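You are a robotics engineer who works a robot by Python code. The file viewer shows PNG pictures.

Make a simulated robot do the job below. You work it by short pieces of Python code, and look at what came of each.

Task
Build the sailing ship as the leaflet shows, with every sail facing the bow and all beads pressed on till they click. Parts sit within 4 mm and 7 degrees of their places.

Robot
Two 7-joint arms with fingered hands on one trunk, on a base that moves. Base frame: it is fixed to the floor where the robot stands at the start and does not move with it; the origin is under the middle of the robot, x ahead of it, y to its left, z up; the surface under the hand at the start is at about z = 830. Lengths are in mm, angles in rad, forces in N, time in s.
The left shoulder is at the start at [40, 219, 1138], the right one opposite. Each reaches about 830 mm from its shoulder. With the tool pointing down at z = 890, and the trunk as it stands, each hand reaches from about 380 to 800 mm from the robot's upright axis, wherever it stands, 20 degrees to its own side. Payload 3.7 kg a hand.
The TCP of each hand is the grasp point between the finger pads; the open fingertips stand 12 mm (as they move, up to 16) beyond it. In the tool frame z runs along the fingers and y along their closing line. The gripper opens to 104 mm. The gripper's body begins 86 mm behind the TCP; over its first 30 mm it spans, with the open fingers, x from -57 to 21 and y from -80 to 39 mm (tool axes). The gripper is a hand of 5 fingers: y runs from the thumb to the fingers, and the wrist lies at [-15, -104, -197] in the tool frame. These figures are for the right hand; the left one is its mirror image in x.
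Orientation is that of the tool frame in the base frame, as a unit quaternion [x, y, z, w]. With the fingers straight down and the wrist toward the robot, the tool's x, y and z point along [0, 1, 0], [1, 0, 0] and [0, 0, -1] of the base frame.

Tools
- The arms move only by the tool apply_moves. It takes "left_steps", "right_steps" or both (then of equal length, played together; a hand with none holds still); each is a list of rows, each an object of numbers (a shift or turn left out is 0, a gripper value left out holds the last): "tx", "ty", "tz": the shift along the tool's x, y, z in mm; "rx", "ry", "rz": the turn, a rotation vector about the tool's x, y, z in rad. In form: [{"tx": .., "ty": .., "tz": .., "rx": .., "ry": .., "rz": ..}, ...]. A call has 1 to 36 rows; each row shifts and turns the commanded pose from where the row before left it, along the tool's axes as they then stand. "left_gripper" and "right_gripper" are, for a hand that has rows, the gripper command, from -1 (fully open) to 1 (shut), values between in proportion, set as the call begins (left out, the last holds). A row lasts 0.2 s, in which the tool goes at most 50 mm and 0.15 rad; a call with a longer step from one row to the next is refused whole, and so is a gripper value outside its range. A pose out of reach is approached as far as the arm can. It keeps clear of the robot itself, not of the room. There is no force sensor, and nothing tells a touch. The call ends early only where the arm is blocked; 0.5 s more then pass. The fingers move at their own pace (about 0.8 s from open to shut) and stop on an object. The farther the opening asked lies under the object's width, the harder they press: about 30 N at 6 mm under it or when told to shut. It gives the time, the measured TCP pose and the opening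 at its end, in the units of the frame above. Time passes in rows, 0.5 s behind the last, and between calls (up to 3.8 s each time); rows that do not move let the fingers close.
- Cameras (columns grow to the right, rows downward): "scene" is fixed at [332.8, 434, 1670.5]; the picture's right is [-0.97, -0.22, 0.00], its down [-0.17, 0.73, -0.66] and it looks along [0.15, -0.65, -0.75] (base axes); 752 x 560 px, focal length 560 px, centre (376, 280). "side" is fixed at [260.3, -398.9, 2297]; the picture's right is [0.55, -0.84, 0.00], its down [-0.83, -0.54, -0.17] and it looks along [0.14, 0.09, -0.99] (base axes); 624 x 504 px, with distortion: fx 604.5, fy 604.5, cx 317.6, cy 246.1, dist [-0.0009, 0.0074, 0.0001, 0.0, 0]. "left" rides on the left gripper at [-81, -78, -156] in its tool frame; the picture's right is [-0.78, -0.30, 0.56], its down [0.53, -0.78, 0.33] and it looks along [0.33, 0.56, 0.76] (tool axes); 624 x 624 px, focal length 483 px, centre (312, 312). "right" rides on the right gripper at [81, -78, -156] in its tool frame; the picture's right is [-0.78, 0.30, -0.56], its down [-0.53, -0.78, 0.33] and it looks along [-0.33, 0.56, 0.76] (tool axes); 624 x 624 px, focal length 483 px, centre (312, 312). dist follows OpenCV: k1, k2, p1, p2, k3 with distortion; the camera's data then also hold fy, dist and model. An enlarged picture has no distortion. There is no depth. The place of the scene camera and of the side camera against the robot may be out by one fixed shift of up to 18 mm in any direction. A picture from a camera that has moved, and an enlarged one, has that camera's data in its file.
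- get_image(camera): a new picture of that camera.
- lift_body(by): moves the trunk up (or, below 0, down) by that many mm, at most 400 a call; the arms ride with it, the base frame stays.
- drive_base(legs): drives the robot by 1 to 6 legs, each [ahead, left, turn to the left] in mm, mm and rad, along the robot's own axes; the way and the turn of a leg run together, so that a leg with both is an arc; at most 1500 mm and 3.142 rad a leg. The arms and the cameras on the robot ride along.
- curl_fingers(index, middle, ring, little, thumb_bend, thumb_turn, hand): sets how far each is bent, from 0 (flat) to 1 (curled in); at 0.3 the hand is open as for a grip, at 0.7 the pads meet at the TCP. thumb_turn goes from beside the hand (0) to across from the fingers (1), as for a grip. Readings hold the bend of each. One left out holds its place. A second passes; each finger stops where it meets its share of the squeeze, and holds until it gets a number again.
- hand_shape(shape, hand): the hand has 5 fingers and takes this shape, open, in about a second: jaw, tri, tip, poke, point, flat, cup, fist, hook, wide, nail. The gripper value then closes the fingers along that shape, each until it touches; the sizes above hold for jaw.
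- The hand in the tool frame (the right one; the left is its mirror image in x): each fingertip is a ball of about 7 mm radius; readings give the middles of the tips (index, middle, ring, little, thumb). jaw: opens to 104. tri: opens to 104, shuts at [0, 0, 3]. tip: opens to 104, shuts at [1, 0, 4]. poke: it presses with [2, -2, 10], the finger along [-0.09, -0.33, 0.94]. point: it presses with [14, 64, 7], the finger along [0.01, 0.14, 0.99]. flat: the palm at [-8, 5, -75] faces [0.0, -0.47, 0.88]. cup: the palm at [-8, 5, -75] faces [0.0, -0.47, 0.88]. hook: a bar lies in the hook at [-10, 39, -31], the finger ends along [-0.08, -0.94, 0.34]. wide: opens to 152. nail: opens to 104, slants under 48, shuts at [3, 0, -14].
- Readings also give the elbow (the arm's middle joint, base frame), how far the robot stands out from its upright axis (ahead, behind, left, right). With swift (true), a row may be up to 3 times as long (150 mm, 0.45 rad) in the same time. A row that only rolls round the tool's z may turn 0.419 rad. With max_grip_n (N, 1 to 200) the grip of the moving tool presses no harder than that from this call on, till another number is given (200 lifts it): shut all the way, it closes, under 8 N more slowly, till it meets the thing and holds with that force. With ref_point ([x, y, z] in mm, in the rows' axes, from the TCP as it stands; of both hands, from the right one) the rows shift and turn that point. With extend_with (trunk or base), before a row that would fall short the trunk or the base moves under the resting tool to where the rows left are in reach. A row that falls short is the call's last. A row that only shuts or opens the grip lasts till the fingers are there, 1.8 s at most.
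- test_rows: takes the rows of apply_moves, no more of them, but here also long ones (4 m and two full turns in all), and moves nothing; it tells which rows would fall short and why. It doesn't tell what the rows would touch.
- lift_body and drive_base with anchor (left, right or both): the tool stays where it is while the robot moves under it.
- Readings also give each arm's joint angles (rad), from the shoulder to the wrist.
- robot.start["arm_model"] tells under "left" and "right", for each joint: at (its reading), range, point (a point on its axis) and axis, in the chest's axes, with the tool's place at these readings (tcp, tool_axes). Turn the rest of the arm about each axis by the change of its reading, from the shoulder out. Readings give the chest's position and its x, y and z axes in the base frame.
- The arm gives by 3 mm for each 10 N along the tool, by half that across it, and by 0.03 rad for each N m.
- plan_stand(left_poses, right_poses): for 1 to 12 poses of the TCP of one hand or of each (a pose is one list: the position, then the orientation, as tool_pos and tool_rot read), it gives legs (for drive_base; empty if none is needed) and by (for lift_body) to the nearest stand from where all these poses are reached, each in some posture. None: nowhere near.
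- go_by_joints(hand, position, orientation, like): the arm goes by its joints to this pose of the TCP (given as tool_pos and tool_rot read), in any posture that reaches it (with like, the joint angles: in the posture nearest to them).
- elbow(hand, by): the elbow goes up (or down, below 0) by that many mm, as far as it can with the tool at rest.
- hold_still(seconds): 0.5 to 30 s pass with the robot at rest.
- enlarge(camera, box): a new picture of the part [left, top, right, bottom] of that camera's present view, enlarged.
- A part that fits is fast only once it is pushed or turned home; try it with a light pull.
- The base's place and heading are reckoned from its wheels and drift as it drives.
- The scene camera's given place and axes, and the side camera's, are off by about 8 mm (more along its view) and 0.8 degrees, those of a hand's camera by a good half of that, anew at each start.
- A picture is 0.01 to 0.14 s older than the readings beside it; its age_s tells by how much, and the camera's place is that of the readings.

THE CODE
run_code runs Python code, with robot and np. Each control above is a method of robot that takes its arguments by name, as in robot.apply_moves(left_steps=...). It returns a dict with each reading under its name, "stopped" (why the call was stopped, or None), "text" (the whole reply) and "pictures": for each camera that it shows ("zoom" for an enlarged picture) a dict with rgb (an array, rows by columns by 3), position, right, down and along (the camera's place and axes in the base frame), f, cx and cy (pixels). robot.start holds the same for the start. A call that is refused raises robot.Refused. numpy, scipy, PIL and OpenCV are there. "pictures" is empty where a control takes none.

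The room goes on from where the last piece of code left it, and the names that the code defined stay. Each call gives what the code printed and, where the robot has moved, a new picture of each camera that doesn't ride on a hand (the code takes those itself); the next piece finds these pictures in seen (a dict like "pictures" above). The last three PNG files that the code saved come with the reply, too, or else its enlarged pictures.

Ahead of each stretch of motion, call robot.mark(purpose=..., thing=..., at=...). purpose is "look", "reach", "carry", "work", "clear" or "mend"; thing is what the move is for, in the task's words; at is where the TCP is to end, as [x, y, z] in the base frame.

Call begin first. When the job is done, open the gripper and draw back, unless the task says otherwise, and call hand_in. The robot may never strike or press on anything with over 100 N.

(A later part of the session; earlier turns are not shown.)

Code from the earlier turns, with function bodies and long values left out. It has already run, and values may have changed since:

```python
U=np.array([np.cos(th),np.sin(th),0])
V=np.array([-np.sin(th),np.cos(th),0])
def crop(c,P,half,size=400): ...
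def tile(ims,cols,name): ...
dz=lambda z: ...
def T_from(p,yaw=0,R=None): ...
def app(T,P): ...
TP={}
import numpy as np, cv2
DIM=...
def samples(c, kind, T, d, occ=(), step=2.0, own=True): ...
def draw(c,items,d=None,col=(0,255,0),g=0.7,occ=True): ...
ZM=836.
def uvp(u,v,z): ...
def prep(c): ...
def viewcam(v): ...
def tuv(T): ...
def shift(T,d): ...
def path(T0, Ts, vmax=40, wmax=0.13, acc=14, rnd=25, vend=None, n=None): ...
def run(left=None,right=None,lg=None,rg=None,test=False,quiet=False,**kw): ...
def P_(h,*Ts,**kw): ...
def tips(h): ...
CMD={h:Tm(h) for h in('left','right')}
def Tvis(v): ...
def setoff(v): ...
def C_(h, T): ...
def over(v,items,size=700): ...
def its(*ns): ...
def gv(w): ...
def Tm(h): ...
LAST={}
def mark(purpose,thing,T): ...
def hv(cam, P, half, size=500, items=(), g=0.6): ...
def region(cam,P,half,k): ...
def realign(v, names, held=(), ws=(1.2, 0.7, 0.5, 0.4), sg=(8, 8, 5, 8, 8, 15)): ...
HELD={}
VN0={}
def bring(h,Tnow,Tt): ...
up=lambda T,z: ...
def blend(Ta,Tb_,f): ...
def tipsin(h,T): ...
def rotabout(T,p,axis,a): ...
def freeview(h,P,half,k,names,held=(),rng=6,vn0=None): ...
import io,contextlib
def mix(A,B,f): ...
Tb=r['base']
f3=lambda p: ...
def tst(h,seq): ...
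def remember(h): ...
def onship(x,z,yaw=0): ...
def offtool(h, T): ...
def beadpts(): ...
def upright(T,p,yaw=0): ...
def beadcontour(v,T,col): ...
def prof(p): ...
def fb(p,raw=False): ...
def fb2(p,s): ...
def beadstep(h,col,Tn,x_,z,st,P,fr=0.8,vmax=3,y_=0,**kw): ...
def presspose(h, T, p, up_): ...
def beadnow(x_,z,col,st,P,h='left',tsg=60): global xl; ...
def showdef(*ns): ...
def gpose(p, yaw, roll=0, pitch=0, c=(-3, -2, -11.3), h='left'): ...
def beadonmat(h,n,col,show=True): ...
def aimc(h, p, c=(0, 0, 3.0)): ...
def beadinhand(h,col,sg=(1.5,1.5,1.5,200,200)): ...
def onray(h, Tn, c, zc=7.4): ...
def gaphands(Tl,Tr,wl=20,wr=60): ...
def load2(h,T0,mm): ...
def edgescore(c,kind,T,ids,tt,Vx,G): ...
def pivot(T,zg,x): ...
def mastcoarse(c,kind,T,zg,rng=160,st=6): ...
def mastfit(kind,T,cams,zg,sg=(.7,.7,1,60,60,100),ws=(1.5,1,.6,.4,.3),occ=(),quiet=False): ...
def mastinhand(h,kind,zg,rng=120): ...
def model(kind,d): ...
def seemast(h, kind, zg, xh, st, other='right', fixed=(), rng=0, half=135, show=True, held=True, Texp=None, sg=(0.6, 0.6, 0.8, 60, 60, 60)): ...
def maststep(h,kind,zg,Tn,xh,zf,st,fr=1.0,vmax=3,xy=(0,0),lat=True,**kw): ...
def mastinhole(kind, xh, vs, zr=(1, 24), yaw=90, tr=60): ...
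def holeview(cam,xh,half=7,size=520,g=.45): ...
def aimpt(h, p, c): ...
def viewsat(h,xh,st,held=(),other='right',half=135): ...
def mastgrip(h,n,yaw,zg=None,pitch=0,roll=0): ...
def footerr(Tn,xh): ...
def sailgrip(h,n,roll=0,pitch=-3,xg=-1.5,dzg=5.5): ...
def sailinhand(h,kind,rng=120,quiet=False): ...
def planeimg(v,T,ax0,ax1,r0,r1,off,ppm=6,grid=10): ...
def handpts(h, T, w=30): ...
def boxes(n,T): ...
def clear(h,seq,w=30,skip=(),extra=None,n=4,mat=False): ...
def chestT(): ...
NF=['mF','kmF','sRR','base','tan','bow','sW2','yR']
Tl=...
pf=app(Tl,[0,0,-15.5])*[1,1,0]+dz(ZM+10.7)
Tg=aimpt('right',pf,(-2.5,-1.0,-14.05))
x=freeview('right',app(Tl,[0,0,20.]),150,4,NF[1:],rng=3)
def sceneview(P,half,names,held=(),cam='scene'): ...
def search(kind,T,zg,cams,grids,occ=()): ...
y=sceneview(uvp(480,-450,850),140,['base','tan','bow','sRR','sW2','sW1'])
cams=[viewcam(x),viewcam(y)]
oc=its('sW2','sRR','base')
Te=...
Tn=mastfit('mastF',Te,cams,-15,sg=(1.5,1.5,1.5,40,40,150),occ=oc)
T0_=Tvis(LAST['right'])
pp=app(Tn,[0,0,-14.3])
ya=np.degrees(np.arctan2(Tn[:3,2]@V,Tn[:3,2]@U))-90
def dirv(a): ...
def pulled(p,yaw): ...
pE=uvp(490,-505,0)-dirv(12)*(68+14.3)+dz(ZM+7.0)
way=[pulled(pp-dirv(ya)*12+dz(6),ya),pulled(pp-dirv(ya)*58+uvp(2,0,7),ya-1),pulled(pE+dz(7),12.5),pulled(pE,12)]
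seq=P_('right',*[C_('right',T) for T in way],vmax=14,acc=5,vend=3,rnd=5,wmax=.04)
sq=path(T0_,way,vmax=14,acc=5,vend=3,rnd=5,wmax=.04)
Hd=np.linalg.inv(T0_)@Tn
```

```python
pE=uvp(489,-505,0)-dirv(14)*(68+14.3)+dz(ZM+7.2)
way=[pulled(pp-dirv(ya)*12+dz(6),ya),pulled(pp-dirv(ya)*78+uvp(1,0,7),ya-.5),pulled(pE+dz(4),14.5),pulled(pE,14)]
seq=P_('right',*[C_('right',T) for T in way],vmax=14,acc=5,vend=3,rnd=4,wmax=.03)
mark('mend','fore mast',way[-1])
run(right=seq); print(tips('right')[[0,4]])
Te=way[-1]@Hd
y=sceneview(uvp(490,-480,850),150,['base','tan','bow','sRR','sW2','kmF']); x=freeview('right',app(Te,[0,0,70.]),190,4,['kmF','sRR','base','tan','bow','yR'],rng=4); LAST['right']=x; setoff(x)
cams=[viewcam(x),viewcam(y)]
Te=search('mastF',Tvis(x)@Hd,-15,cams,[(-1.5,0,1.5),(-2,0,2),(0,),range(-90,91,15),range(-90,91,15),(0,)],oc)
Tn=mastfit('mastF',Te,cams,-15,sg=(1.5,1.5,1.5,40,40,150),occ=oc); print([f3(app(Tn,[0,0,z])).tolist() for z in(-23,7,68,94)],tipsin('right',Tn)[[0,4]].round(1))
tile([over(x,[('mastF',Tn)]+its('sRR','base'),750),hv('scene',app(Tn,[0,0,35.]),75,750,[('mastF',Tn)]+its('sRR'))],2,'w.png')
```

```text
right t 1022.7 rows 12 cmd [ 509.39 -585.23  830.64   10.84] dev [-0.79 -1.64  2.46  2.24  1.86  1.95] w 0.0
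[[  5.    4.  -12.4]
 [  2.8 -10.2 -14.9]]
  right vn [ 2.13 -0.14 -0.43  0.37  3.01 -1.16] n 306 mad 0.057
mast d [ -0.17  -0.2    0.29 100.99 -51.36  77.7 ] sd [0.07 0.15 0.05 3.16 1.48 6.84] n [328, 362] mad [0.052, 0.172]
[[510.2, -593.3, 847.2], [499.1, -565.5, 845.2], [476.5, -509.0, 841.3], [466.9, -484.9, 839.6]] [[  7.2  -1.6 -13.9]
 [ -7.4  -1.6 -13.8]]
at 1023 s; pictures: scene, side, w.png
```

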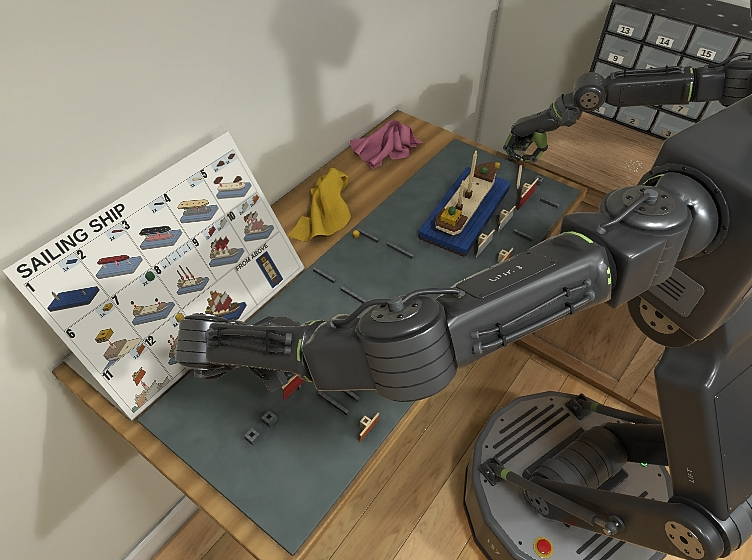

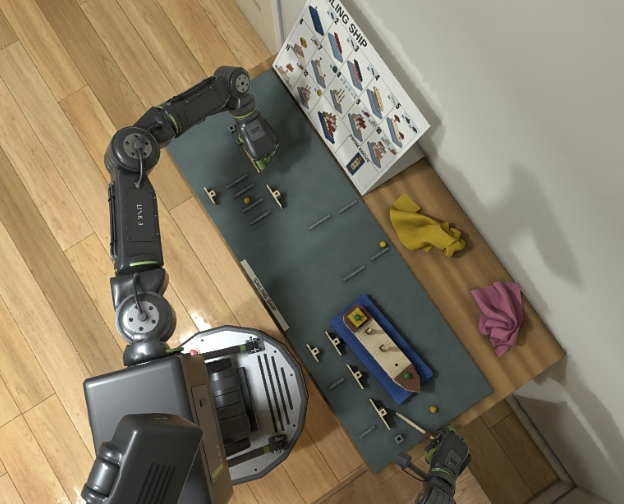

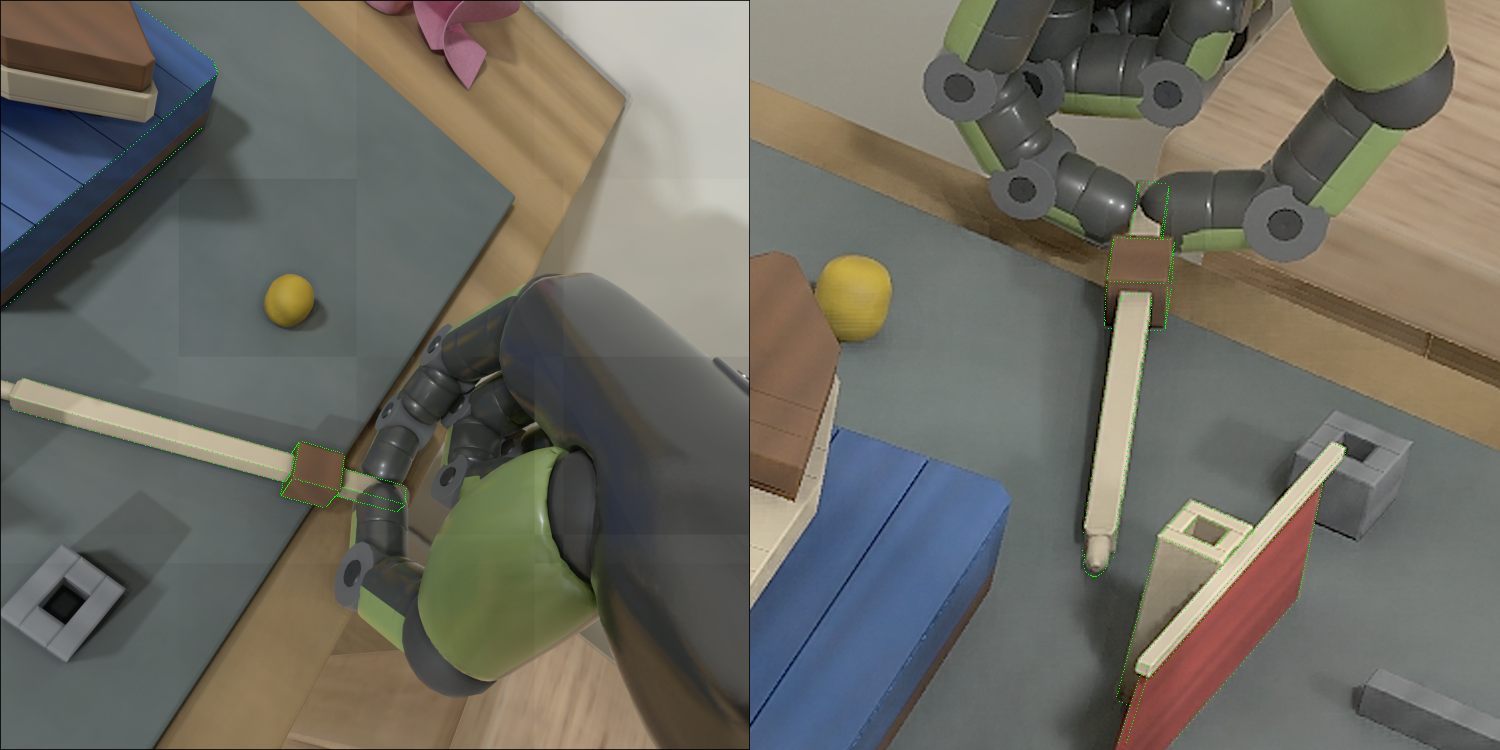

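```python
T0_=Tvis(LAST['right']); pp=app(Tn,[0,0,-14.3])
T1=shift(rotabout(T0_,pp,[0,0,1],np.radians(-13)),uvp(2,0,0)); T2_=shift(T1,dz(-2.0))
run(right=P_('right',C_('right',T1),C_('right',T2_),vmax=5,acc=3,vend=2,wmax=.06,rnd=1)); print(tips('right')[[0,4]])
run(right=[CMD['right']],rg=gv(16),max_grip_n=20); print(tips('right')[[0,4]])
y=sceneview(uvp(490,-480,850),150,['base','tan','bow','sRR','sW2','kmF']); x=freeview('right',app(Tn,[0,0,70.]),190,4,['kmF','sRR','base','tan','bow','yR'],rng=4); LAST['right']=x; setoff(x)
cams=[viewcam(x),viewcam(y)]
Te=search('mastF',shift(Tn,uvp(2,0,-2)),-15,cams,[(-2,0,2),(-2,0,2),(0,),range(-30,61,15),range(-60,301,15),(0,)],oc)
Tl=mastfit('mastF',Te,cams,-15,sg=(1.5,1.5,1.5,40,40,150),occ=oc); print([f3(app(Tl,[0,0,z])).tolist() for z in(-23,7,68,94)],'roll',Tl[2,0].round(3)); TP['mF']=Tl
tile([over(x,[('mastF',Tl)]+its('sRR','base'),750),hv('scene',app(Tl,[0,0,35.]),75,750,[('mastF',Tl)]+its('sRR'))],2,'w.png')
```

```text
right t 1024.1 rows 6 cmd [ 511.13 -585.97  828.64   -2.16] dev [ 0.01 -0.23  2.76 -2.42  3.94 -2.58] w 0.0
[[  5.    4.  -12.4]
 [  2.8 -10.2 -14.9]]
right t 1025.4 rows 1 cmd [ 511.13 -585.97  828.64   -2.16] dev [ 0.14 -0.28  2.66 -5.27  3.3  -0.94] w 16.6
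[[  3.   16.  -14. ]
 [  1.7 -17.1 -15. ]]
  right vn [0.14 0.31 1.39 7.18 3.14 4.53] n 155 mad 0.05
mast d [   0.6     0.43    0.35   15.51   -4.25 -156.62] sd [0.08 0.15 0.06 4.16 1.7  5.94] n [361, 395] mad [0.038, 0.2]
[[511.5, -593.3, 844.5], [505.0, -564.0, 843.2], [492.0, -504.5, 840.6], [486.4, -479.1, 839.4]] roll 0.019
at 1025 s; pictures: scene, side, w.png
```

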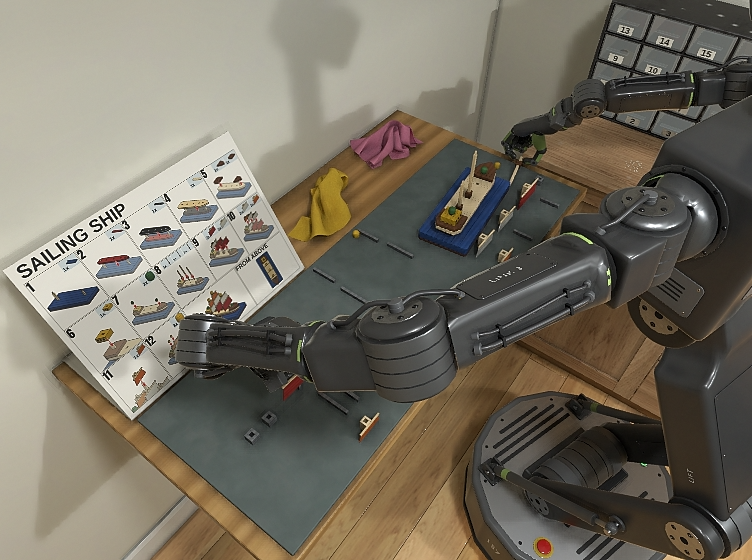

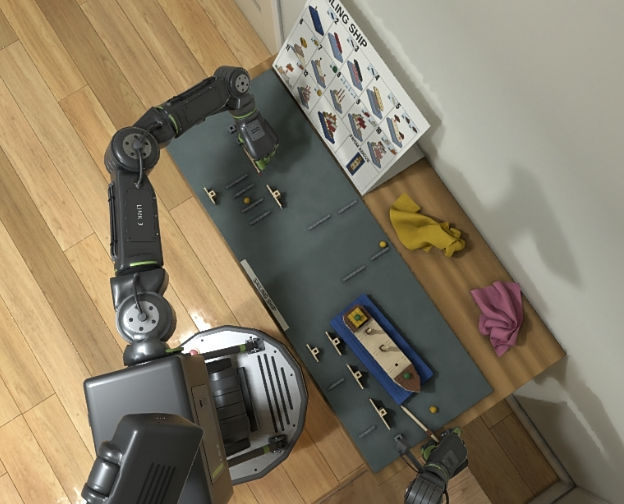

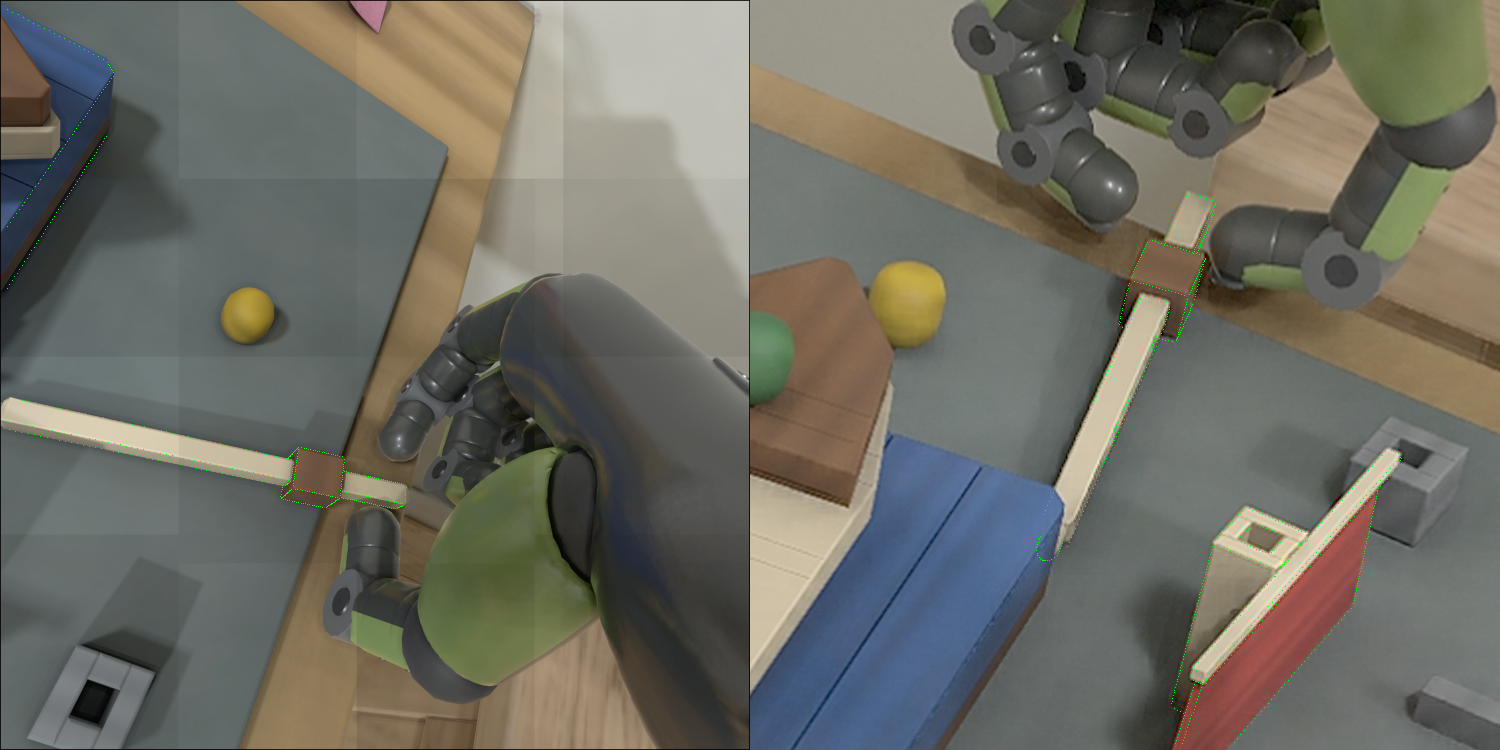

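```python
ya=np.degrees(np.arctan2(Tl[:3,2]@V,Tl[:3,2]@U))-90; zg2=70
p2=app(Tl,[0,0,zg2])*[1,1,0]+dz(ZM+9.4); T2=gpose(p2,ya-1,-10,-3,c=(-2.4,-1.0,-14.5),h='right')
T0_=Tvis(LAST['right']); way=[shift(T0_,dz(26)),shift(T2,uvp(3,-10,30)),shift(T2,dz(14))]
sq=path(T0_,way,vmax=22,acc=8,vend=4,rnd=8,wmax=.08); clear('right',sq+[T2],w=16,skip=('mF',)); clear('right',sq[1:],w=16)
seq=P_('right',*[C_('right',T) for T in way],vmax=22,acc=8,vend=4,rnd=8,wmax=.08); tst('right',seq)
```

```text
clear [((2.9, 11, 11), 'sRR'), ((5.6, 10, 4), 'tan'), ((7.3, 11, 5), 'bow'), ((9.0, 11, 9), 'kmF')]
clear [((5.6, 9, 4), 'tan'), ((7.8, 9, 4), 'bow'), ((9.4, 9, 10), 'sRR'), ((9.8, 0, 8), 'mF')]
11 every row is in reach
right
at 1025 s; pictures: scene, side
```

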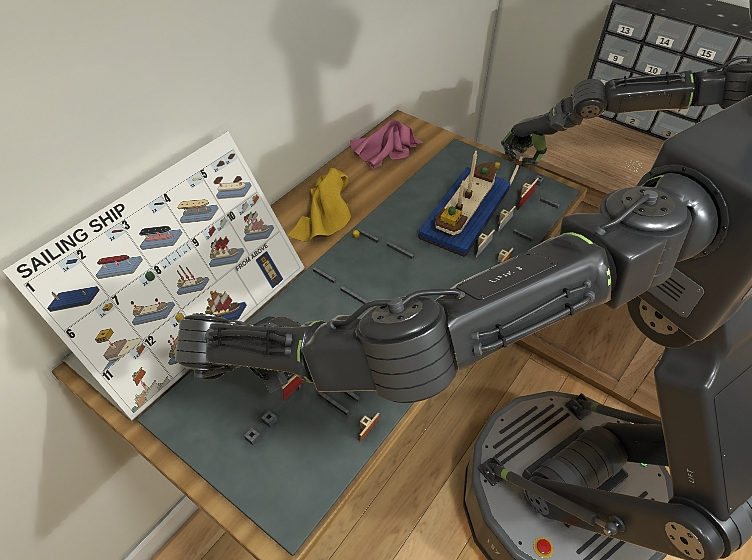

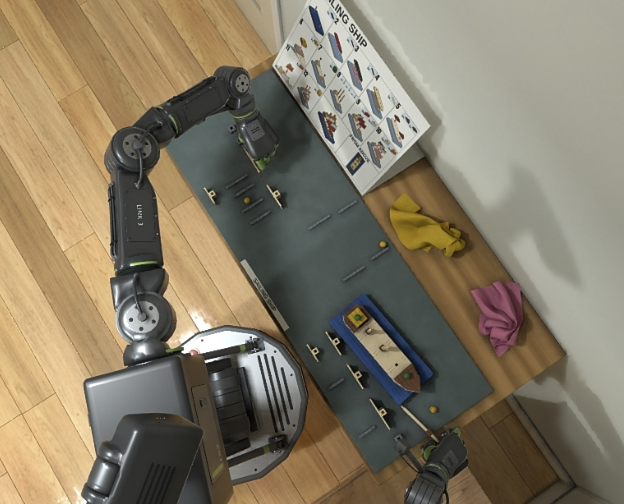

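```python
zg2=67
p2=app(Tl,[0,0,zg2])*[1,1,0]+dz(ZM+9.4); T2=gpose(p2,ya-1,-8,-3,c=(-2.4,-1.0,-14.5),h='right')
way=[shift(T0_,dz(26)),shift(T2,uvp(3,-12,30)),shift(T2,uvp(0.5,-2,14))]; clear('right',[shift(T2,dz(z)) for z in(0,7,14)],w=16,skip=('mF',))
mark('mend','fore mast',T2)
run(right=P_('right',*[C_('right',T) for T in way],vmax=22,acc=8,vend=4,rnd=8,wmax=.08))
x=freeview('right',app(Tl,[0,0,90.]),170,4,['kmF','sRR','base','tan','bow','sW2'],rng=4); LAST['right']=x; setoff(x); remember('right')
y=sceneview(uvp(490,-480,850),150,['base','tan','bow','sRR','sW2','kmF'])
Tl=mastfit('mastF',Tl,[viewcam(x),viewcam(y)],60,sg=(1,.3,1,5,20,30),occ=oc); TP['mF']=Tl
p2=app(Tl,[0,0,zg2])*[1,1,0]+dz(ZM+9.0); Tg=aimpt('right',p2,(-2.4,-1.2,-14.5)); print(f3(Tg[:3,3]-CMD['right'][:3,3]))
run(right=P_('right',shift(Tg,dz(9)),Tg,vmax=6,acc=4,vend=2.5,rnd=2))
x=freeview('right',app(Tl,[0,0,90.]),170,4,['kmF','sRR','base','tan','bow','sW2'],rng=3); LAST['right']=x; setoff(x)
print(tuv(Tvis(x)),tipsin('right',Tl)[[0,4]].round(1),app(Tvis(x),tips('right'))[[0,4],2]-ZM)
tile([hv('right',app(Tl,[0,0,70.]),50,700,its('mF','sRR')),hv('scene',app(Tl,[0,0,60.])+dz(10),60,700,its('mF','sRR'))],2,'w.png')
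```

```text
clear [((5.2, 0, 11), 'sRR'), ((6.8, 0, 9), 'kmF'), ((9.3, 0, 5), 'tan'), ((10.6, 0, 15), 'yR')]
right t 1028.1 rows 11 cmd [ 493.88 -511.04  843.68   11.94] dev [-1.13 -0.51  1.42  1.3  -1.05 -0.74] w 16.5
  right vn [ 1.09 -0.3   0.95  2.44  0.46 -1.09] n 611 mad 0.045
mast d [ 0.04 -0.27 -0.26  3.72 -3.28 -1.34] sd [0.05 0.12 0.08 2.14 1.1  5.86] n [80, 258] mad [0.029, 0.088]
[  0.3   1.3 -14.4]
right t 1029.2 rows 4 cmd [ 494.15 -509.74  829.24   11.94] dev [-2.14 -1.36  3.46  1.3  -1.05 -0.74] w 16.5
  right vn [ 2.09 -0.68  0.97  1.67 -2.14  0.41] n 639 mad 0.042
[ 494.52 -509.55  832.79   12.03] [[ 16.9  -5.8  67.2]
 [-15.9  -6.4  66.8]] [9.72 9.65]
at 1029 s; pictures: scene, side, w.png
```

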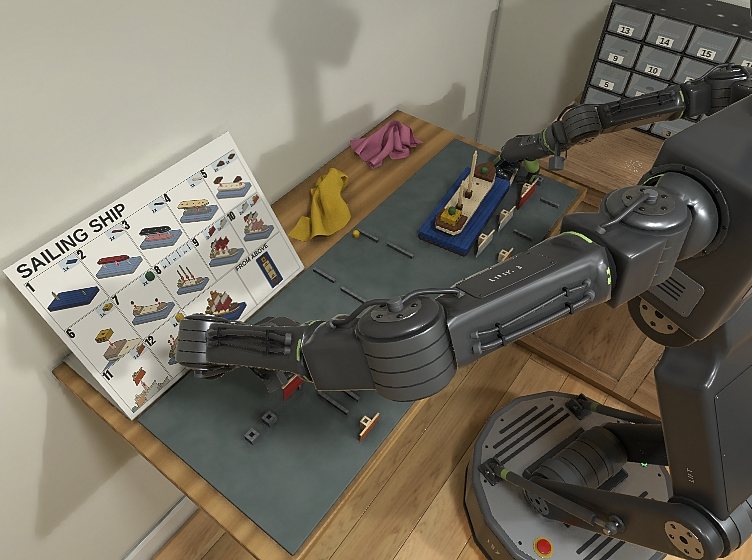

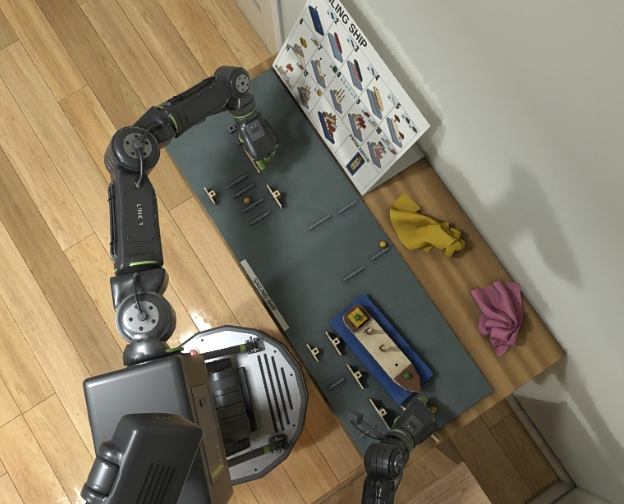

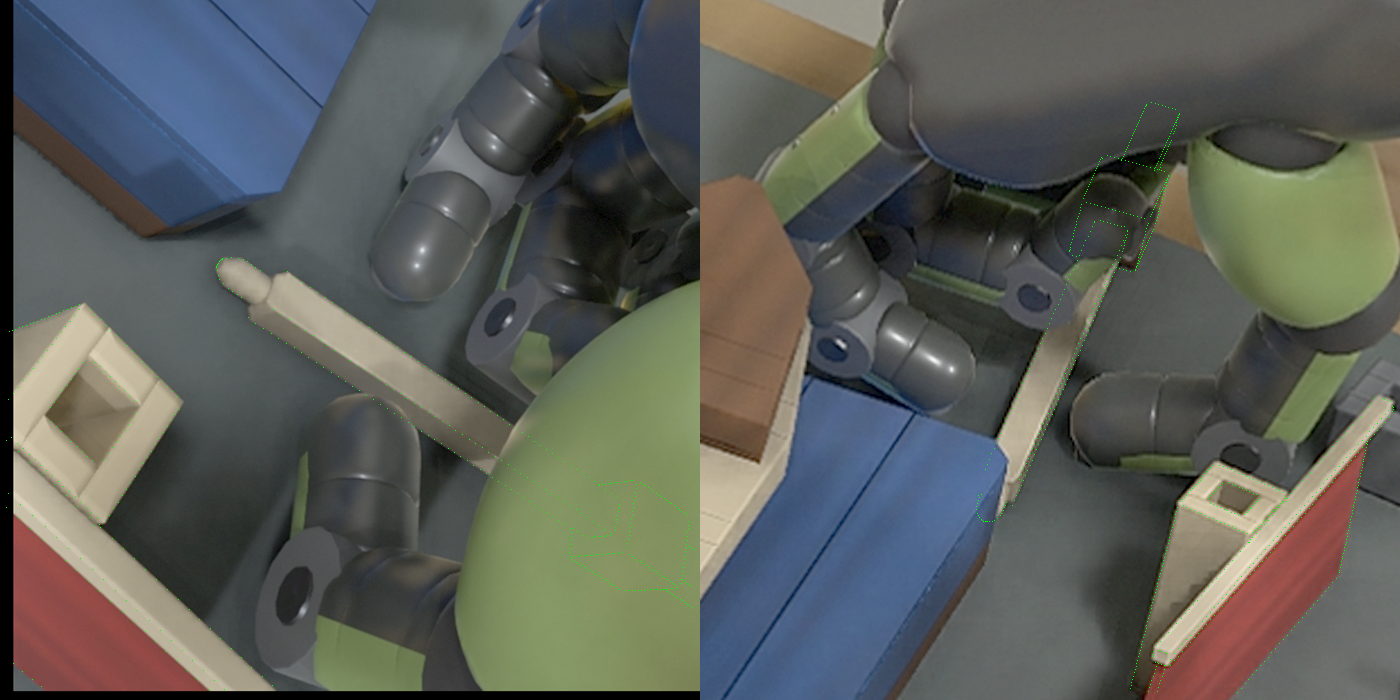

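```python
run(right=[CMD['right']]*2,rg=gv(2),max_grip_n=4); print(tips('right')[[0,4]])
run(right=[shift(CMD['right'],dz(z)) for z in(2.5,6,9,10)]); print(tips('right')[[0,4]])
x=freeview('right',app(Tl,[0,0,90.]),170,4,['kmF','sRR','base','tan','bow','sW2'],rng=3); LAST['right']=x; setoff(x)
y=sceneview(uvp(490,-480,850),150,['base','tan','bow','sRR','sW2','kmF']); y2=sceneview(uvp(490,-480,850),170,['base','tan','sW1','sW2','sO2'],cam='side')
tile([hv('right',app(Tl,[0,0,70.])+dz(10),35,600),hv('scene',app(Tl,[0,0,60.])+dz(15),40,600),hv('side',app(Tl,[0,0,30.])+dz(15),80,600)],3,'w.png')
```

```text
right t 1030.1 rows 2 cmd [ 494.15 -509.74  829.24   11.94] dev [-2.06 -1.55  3.36  2.22  0.72 -0.81] w 6.2
[[  3.9   9.1 -12.6]
 [  1.8 -12.3 -15.4]]
right t 1031.4 rows 4 cmd [ 494.15 -509.74  839.24   11.94] dev [-2.21 -0.96  3.56  1.3  -1.05 -0.74] w 3.9
[[  3.9   7.1 -13.1]
 [  2.4 -11.3 -15.1]]
  right vn [ 1.09  0.3   0.72  1.57 -0.67 -3.29] n 643 mad 0.044
at 1031 s; pictures: scene, side, w.png
```

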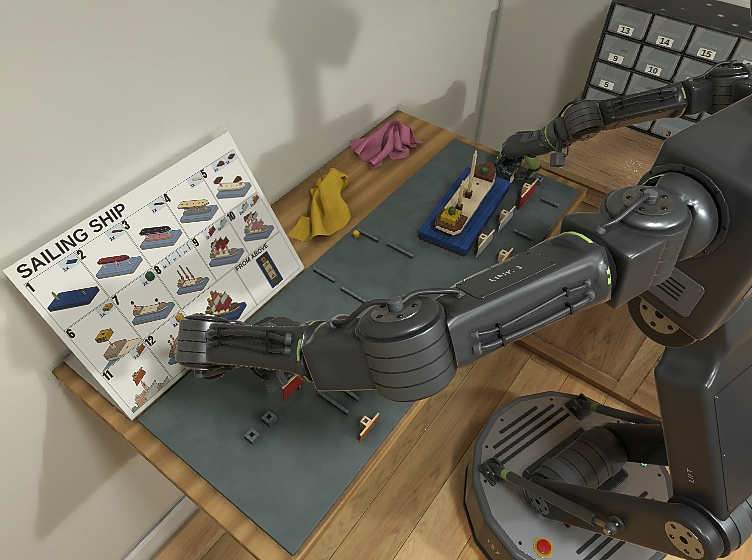

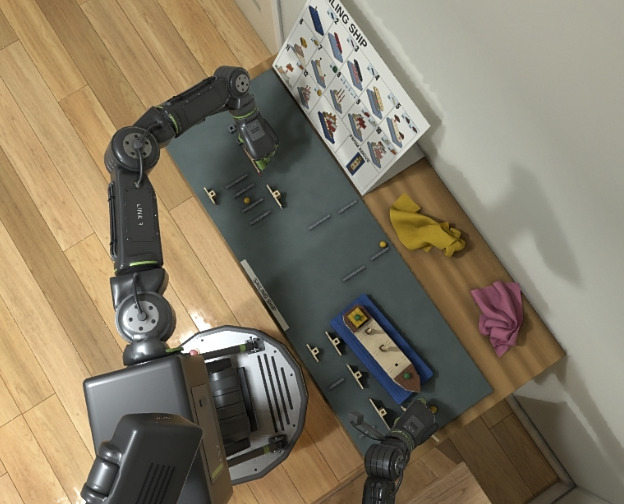

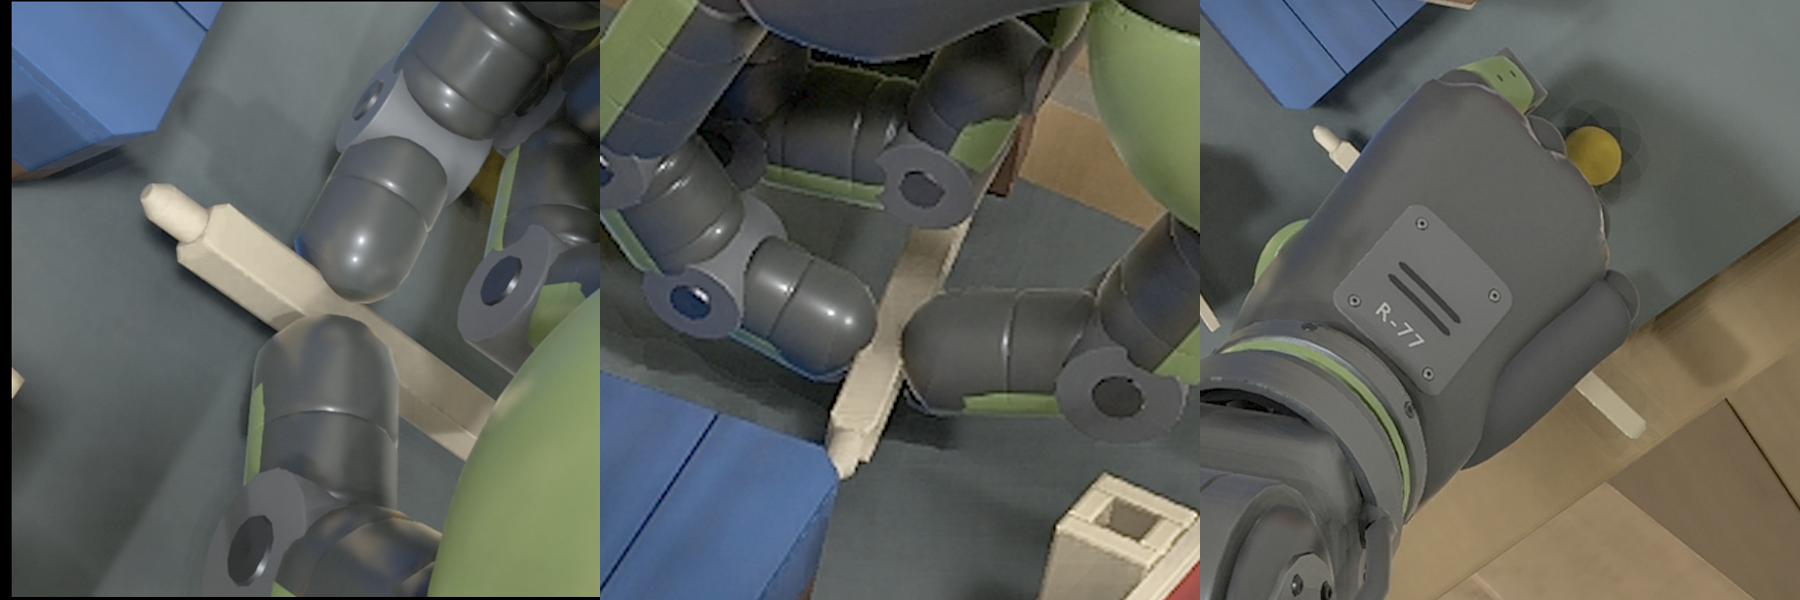

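```python
cams=[viewcam(x),viewcam(y),viewcam(y2)]
Te=search('mastF',shift(Tl,dz(10)),zg2,cams,[(-1.5,0,1.5),(-2,0,2,4,6,8,10),(0,),range(-30,211,20),range(-60,61,20),(0,)],oc)
Tn=mastfit('mastF',Te,cams,zg2,sg=(1.5,1.5,1.5,40,40,300),occ=oc); print([f3(app(Tn,[0,0,z])).tolist() for z in(-23,7,67,94)],'roll',Tn[2,0].round(3),tipsin('right',Tn)[[0,4]].round(1))
print('in tool',app(np.linalg.inv(Tvis(x)),app(Tn,[0,0,zg2])).round(1),(Tvis(x)[:3,:3].T@Tn[:3,:3]).round(2))
tile([hv('right',app(Tn,[0,0,70.]),30,600,[('mastF',Tn)]),hv('scene',app(Tn,[0,0,60.]),40,600,[('mastF',Tn)]),hv('side',app(Tn,[0,0,30.]),80,600,[('mastF',Tn)])],3,'w.png')
```

```text
mast d [ -0.66  -2.39   0.56 -37.56 -14.85  34.04] sd [0.04 0.1  0.07 2.38 0.65 6.47] n [50, 170, 158] mad [0.045, 0.117, 0.133]
[[512.6, -592.9, 846.6], [505.6, -563.8, 848.1], [491.5, -505.6, 851.3], [485.2, -479.4, 852.8]] roll -0.013 [[  8.2  -4.1  67.9]
 [-10.3  -5.2  67.2]]
in tool [ 3.5 -1.3 -9.4] [[ 0.04  0.19  0.98]
 [ 1.   -0.06 -0.02]
 [ 0.06  0.98 -0.19]]
at 1031 s; pictures: w.png
```

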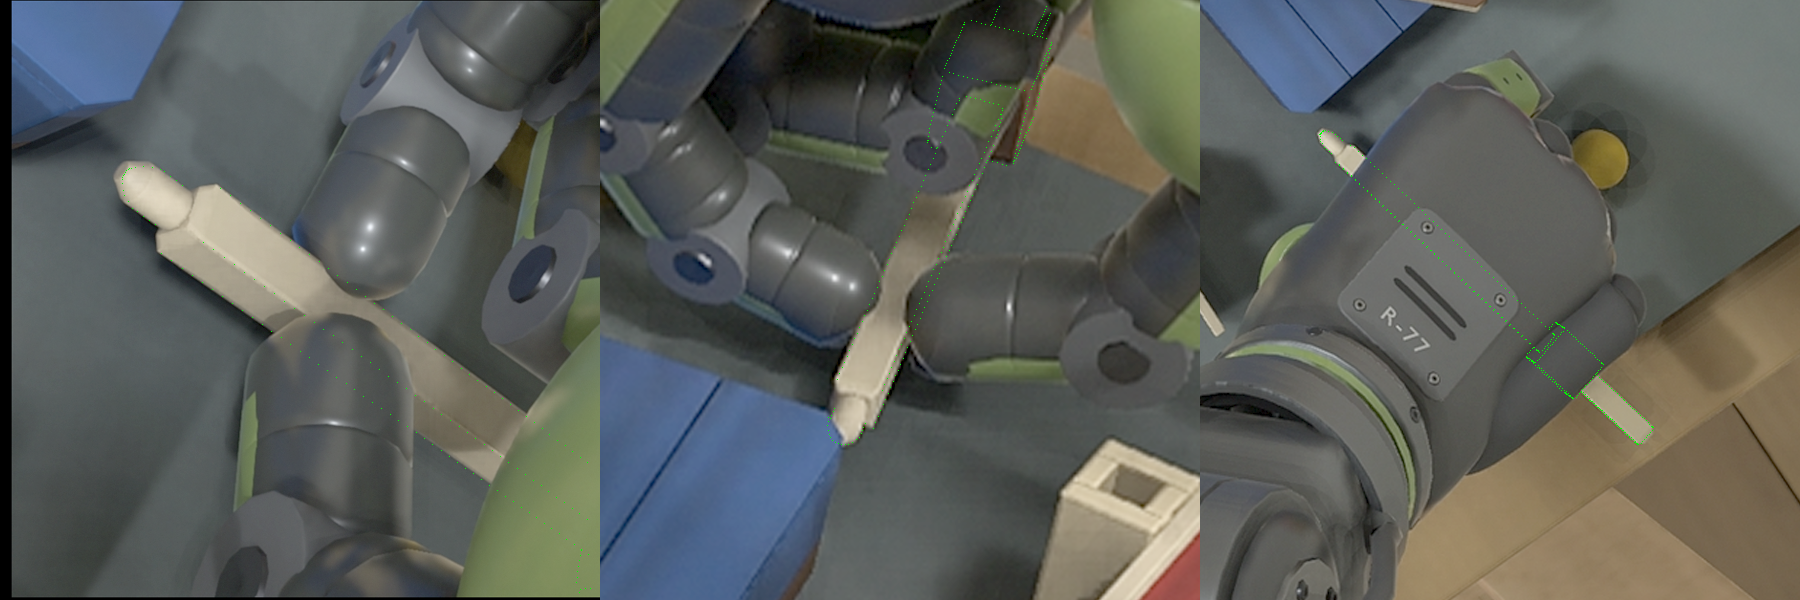

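```python
T0_=Tvis(LAST['right']); HELD['right']=np.linalg.inv(T0_)@Tn; TP.pop('mF'); Hd=HELD['right']
cands=[onship(50,23+24+26,yw)@np.linalg.inv(Hd) for yw in(0,90,180,270)]; Tw=max(cands,key=lambda T:T[:3,2]@V); print(f3(Tw[:3,3]),f3(Tw[:3,2]*100))
f0=app(Tn,[0,0,-23.]); f1=app(Tw@Hd,[0,0,-23.])
def atfoot(fr,p):
    T=mix(T0_,Tw,fr); return shift(T,np.array(p)-app(T@Hd,[0,0,-23.]))
way=[atfoot(.12,f0+uvp(0,-2,6)),atfoot(.35,f0+uvp(0,4,14)),atfoot(.6,f0+uvp(2,25,36)),atfoot(.85,f0+uvp(6,70,68)),atfoot(1,f1+uvp(-4,-60,18)),atfoot(1,f1+uvp(0,-8,12)),Tw]
kw=dict(vmax=26,wmax=.10,acc=6,vend=3,rnd=10); sq=path(T0_,way,**kw)
ex=[np.r_[app(Hd,[0,0,z]),r] for z,r in((-19,5),(-8,5),(7,10),(25,5),(45,5),(90,4))]; clear('right',sq,w=4,extra=ex,n=6,mat=True); clear('right',sq[3:],w=4,extra=ex,n=6,mat=True)
seq=P_('right',*[C_('right',T) for T in way],**kw); tst('right',seq)
print(min((app(T,[-15,-104,-197])@V) for T in sq))
```

```text
[ 527.9 -383.4  996. ] [ -5.8  98.  -18.8]
clear [((1.9, 0, 30), 'mat'), ((7.4, 0, 33), 'base'), ((11.5, 0, 4), 'tan'), ((12.8, 0, 9), 'kmF'), ((13.7, 0, 10), 'sRR'), ((14.1, 0, 4), 'bow')]
clear [((11.6, 0, 28), 'mat'), ((16.7, 16, 28), 'gL'), ((21.8, 0, 33), 'base'), ((24.1, 20, 28), 'bow'), ((24.6, 0, 9), 'sRR'), ((25.0, 20, 28), 'tan')]
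24 every row is in reach
right 
-686.5708960083984
at 1031 s; pictures: scene, side
```

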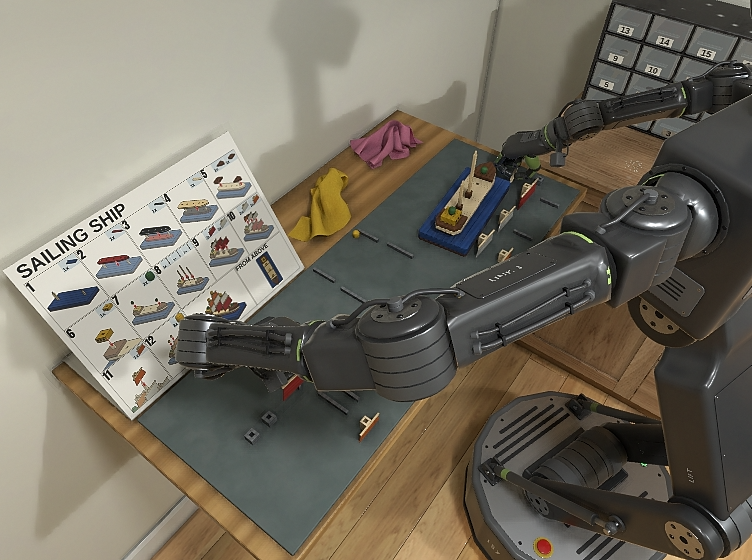

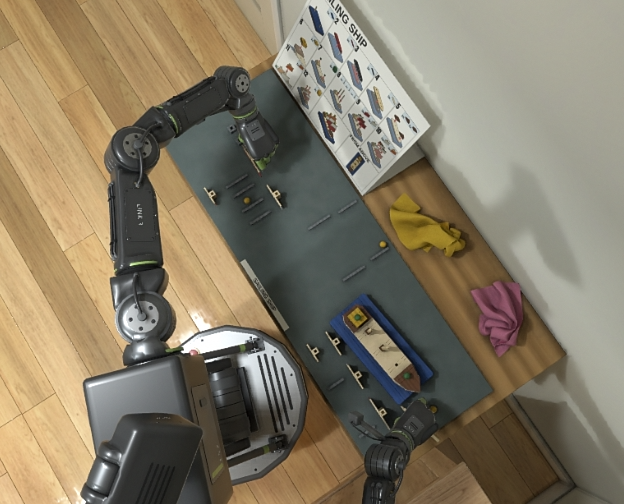

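```python
g0=app(Tn,[0,0,zg2]); g1=app(Tw@Hd,[0,0,zg2])
def atgrip(fr,p):
    T=mix(T0_,Tw,fr); return shift(T,np.array(p)-app(T@Hd,[0,0,zg2]))
way=[atgrip(.08,g0+uvp(0,-2,22)),atgrip(.3,g0+uvp(0,-3,62)),atgrip(.55,g0+uvp(2,0,105)),atgrip(.82,g0+uvp(10,22,150)),atgrip(1,g1+uvp(-6,-50,20)),atgrip(1,g1+uvp(0,-6,12)),Tw]
sq=path(T0_,way,**kw); clear('right',sq[1:],w=4,extra=ex,n=6,mat=True)
seq=P_('right',*[C_('right',T) for T in way],**kw); tst('right',seq)
mark('carry','fore mast',shift(Tw,dz(-35)))
run(right=seq); print(tips('right')[[0,4]])
Te=Tm('right')@Hd
tile([hv('right',app(Te,[0,0,70.]),45,600,[('mastF',Te)]),hv('scene',app(Te,[0,0,25.]),70,600,[('mastF',Te)]),hv('side',app(Te,[0,0,30.]),60,600,[('mastF',Te)])],3,'w.png')
```

```text
clear [((7.4, 0, 30), 'mat'), ((8.2, 0, 33), 'base'), ((13.3, 0, 4), 'tan'), ((15.3, 0, 4), 'bow'), ((17.5, 0, 10), 'sRR'), ((17.6, 0, 9), 'kmF')]
24 every row is in reach
right 
right t 1036.4 rows 24 cmd [ 527.84 -383.27  992.72    3.01] dev [-0.96 -0.13  2.38 -0.4  -4.18  2.25] w 3.9
[[  3.9   7.1 -13.1]
 [  2.4 -11.3 -15.1]]
at 1036 s; pictures: scene, side, w.png
```

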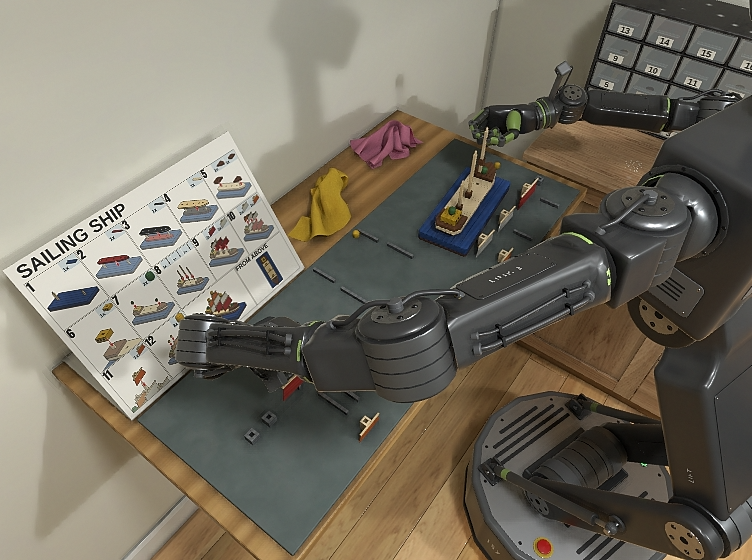

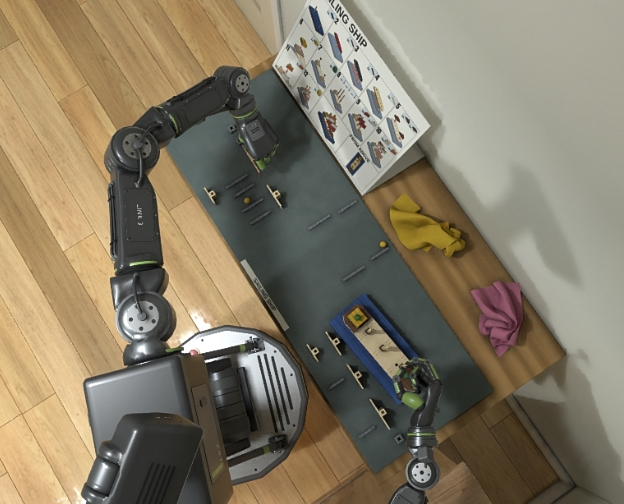

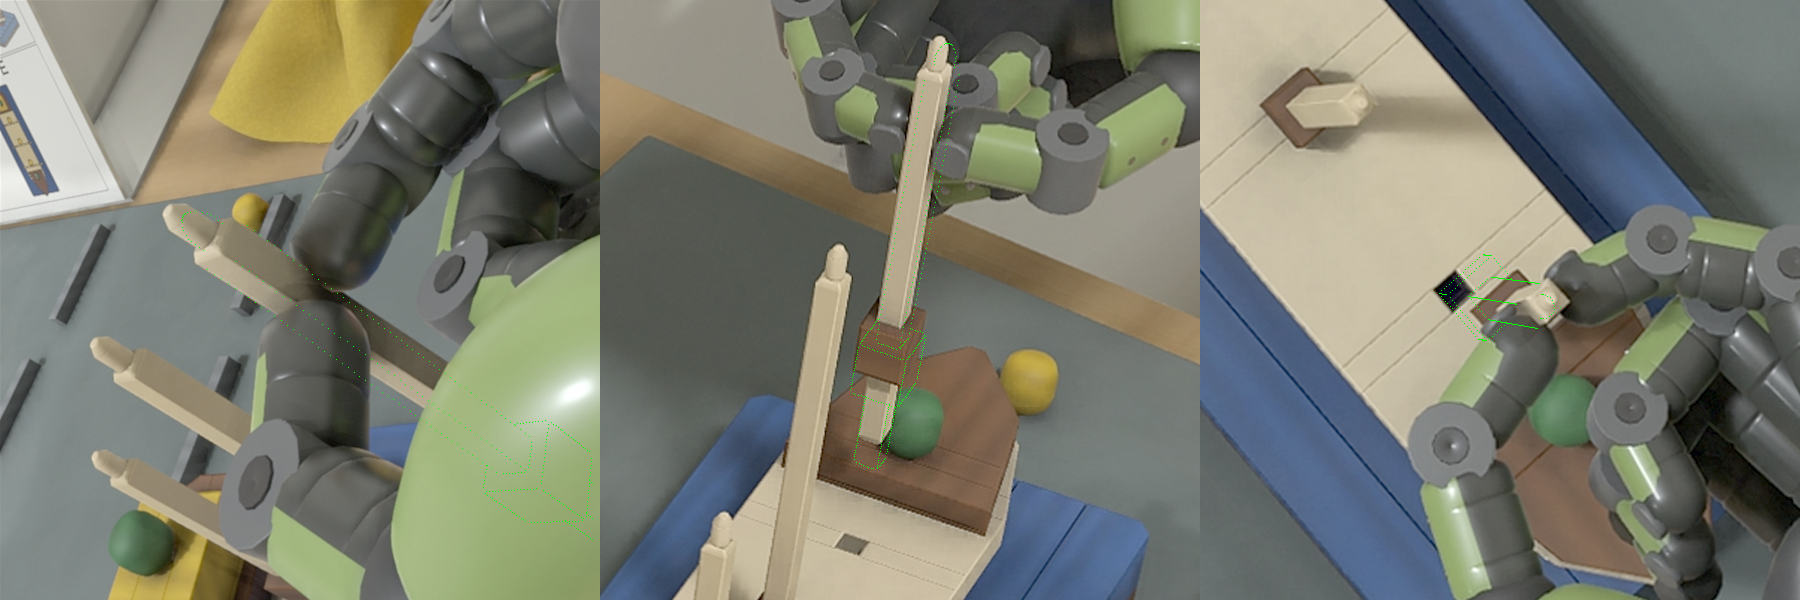

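```python
SH=['base','tan','bow','stern','cabin','mA','mB']
def fixview(cam,P,half,names,held=()):
    y=region(cam,P,half,6); y['vn']=VN0[cam].copy()
    with contextlib.redirect_stdout(io.StringIO()): realign(y,names,held,ws=(1.2,.7,.5,.4,.3),sg=(1,1,1,1,1,1))
    return y
def foremast(Te,grid=None,own=True,show=True):
    P=app(Tb,[20,0,55.]); held=[('mastF',Te)]
    vs=[fixview('scene',P,125,SH,held),fixview('side',P,140,SH,held)]
    cams=[viewcam(v_) for v_ in vs]; oc=its('tan','bow','mA','gL')
    if grid: Te=search('mastF',Te,zg2,cams,grid,oc)
    Tn=mastfit('mastF',Te,cams,zg2,sg=(1.5,1.5,1.5,30,30,60),occ=oc,ws=(1.5,1,.6,.4,.3))
    D=np.linalg.inv(Tb)@Tn; print('foot',app(D,[0,0,-23.]).round(2),'axis',(D[:2,2]*1000).round(),'yaw',((np.degrees(np.arctan2(D[1,0],D[0,0]))+45)%90-45).round(1),'in tool',app(np.linalg.inv(Tm('right')),app(Tn,[0,0,zg2])).round(1))
    if show: tile([draw(dict(crop(c,app(Tb,[50,0,24.])*0.4+0.6*app(Tn,[0,0,-5.]),26,600),mask=None),[('mastF',Tn)]+its('tan'),g=.6) for c in cams],2,'w.png')
    return Tn,vs
Tn,vs=foremast(Te,[(-2,0,2),(-2,0,2),(-2,0,2),range(-120,121,20),range(-120,121,20),(0,)])
```

```text
mast d [-0.03  0.18  1.2  -7.36 -4.27 20.47] sd [0.06 0.1  0.12 1.58 1.02 8.96] n [416, 75] mad [0.089, 0.079]
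foot [57.86  1.69 50.49] axis [-69.  -8.] yaw 1.2 in tool [  4.4   0.7 -11.2]
at 1036 s; pictures: w.png
```

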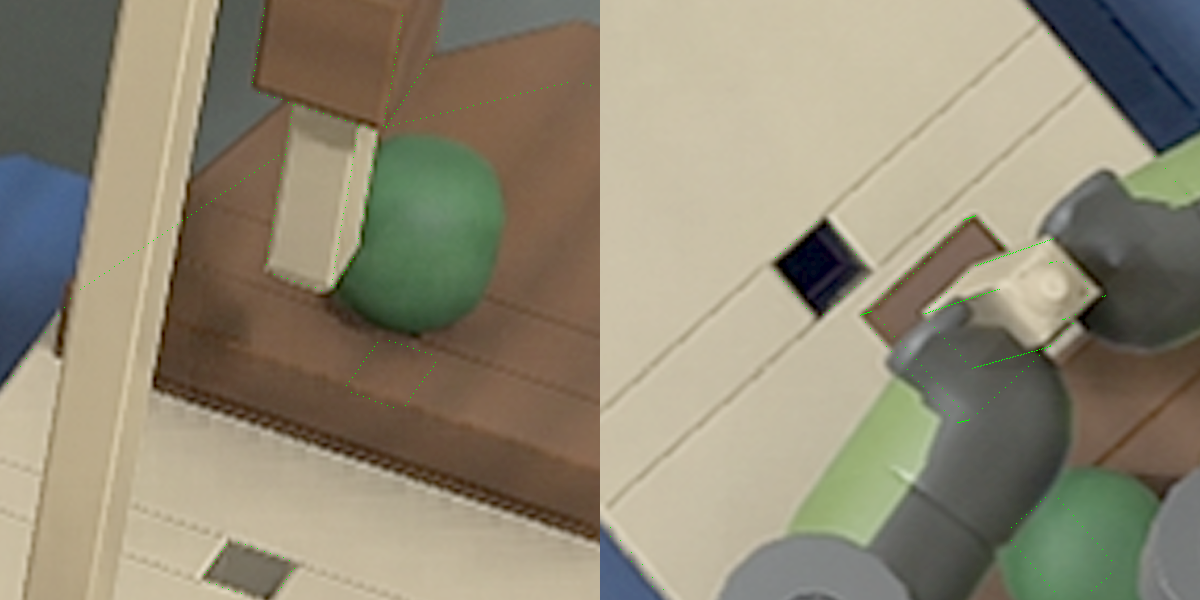

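```python
def forestep(Tn,zf,fr=1.0,vmax=5,lead=.7,grid=None):
    D=np.linalg.inv(Tb)@Tn; yw=np.degrees(np.arctan2(D[1,0],D[0,0])); Tt=Tb@T_from([50.05,-0.1,zf],np.radians(round(yw/90)*90)); Tf=up(Tn,-23)
    Tg_=blend(Tf,Tt,fr); Tg_[:3,3]=Tt[:3,3]; Tc=bring('right',Tf,Tg_); d=Tf[2,3]-Tt[2,3]
    Tv=Tg_@np.linalg.inv(Tf)@Tm('right'); clear('right',[Tv],w=4,n=2)
    run(right=P_('right',*([shift(Tc,dz(d*lead)),Tc] if d>3.5 else [Tc]),vmax=vmax,acc=3,vend=2.2,rnd=1.5,wmax=.035))
    return foremast(up(Tg_,23),grid or [(-1,0,1),(-1,0,1),(-1,0,1),range(-30,31,15),range(-30,31,15),(0,)])
Tn,vs=forestep(Tn,27.0,lead=.55,vmax=6); print(tips('right')[[0,4]])
```

```text
clear [((17.3, 0, 16), 'gL'), ((30.6, 0, 16), 'bow')]
right t 1038.1 rows 7 cmd [ 526.71 -381.22  970.17    1.91] dev [-1.92 -0.37  1.63  2.33  1.06  3.59] w 3.9
mast d [-0.05  0.17  0.15  8.69  3.62 -0.26] sd [0.06 0.1  0.13 1.57 1.06 9.26] n [426, 82] mad [0.087, 0.04]
foot [50.44 -0.48 27.15] axis [-6.  4.] yaw -0.0 in tool [  5.4   1.6 -11.1]
[[  3.9   7.1 -13.1]
 [  2.4 -11.3 -15.1]]
at 1038 s; pictures: scene, side, w.png
```

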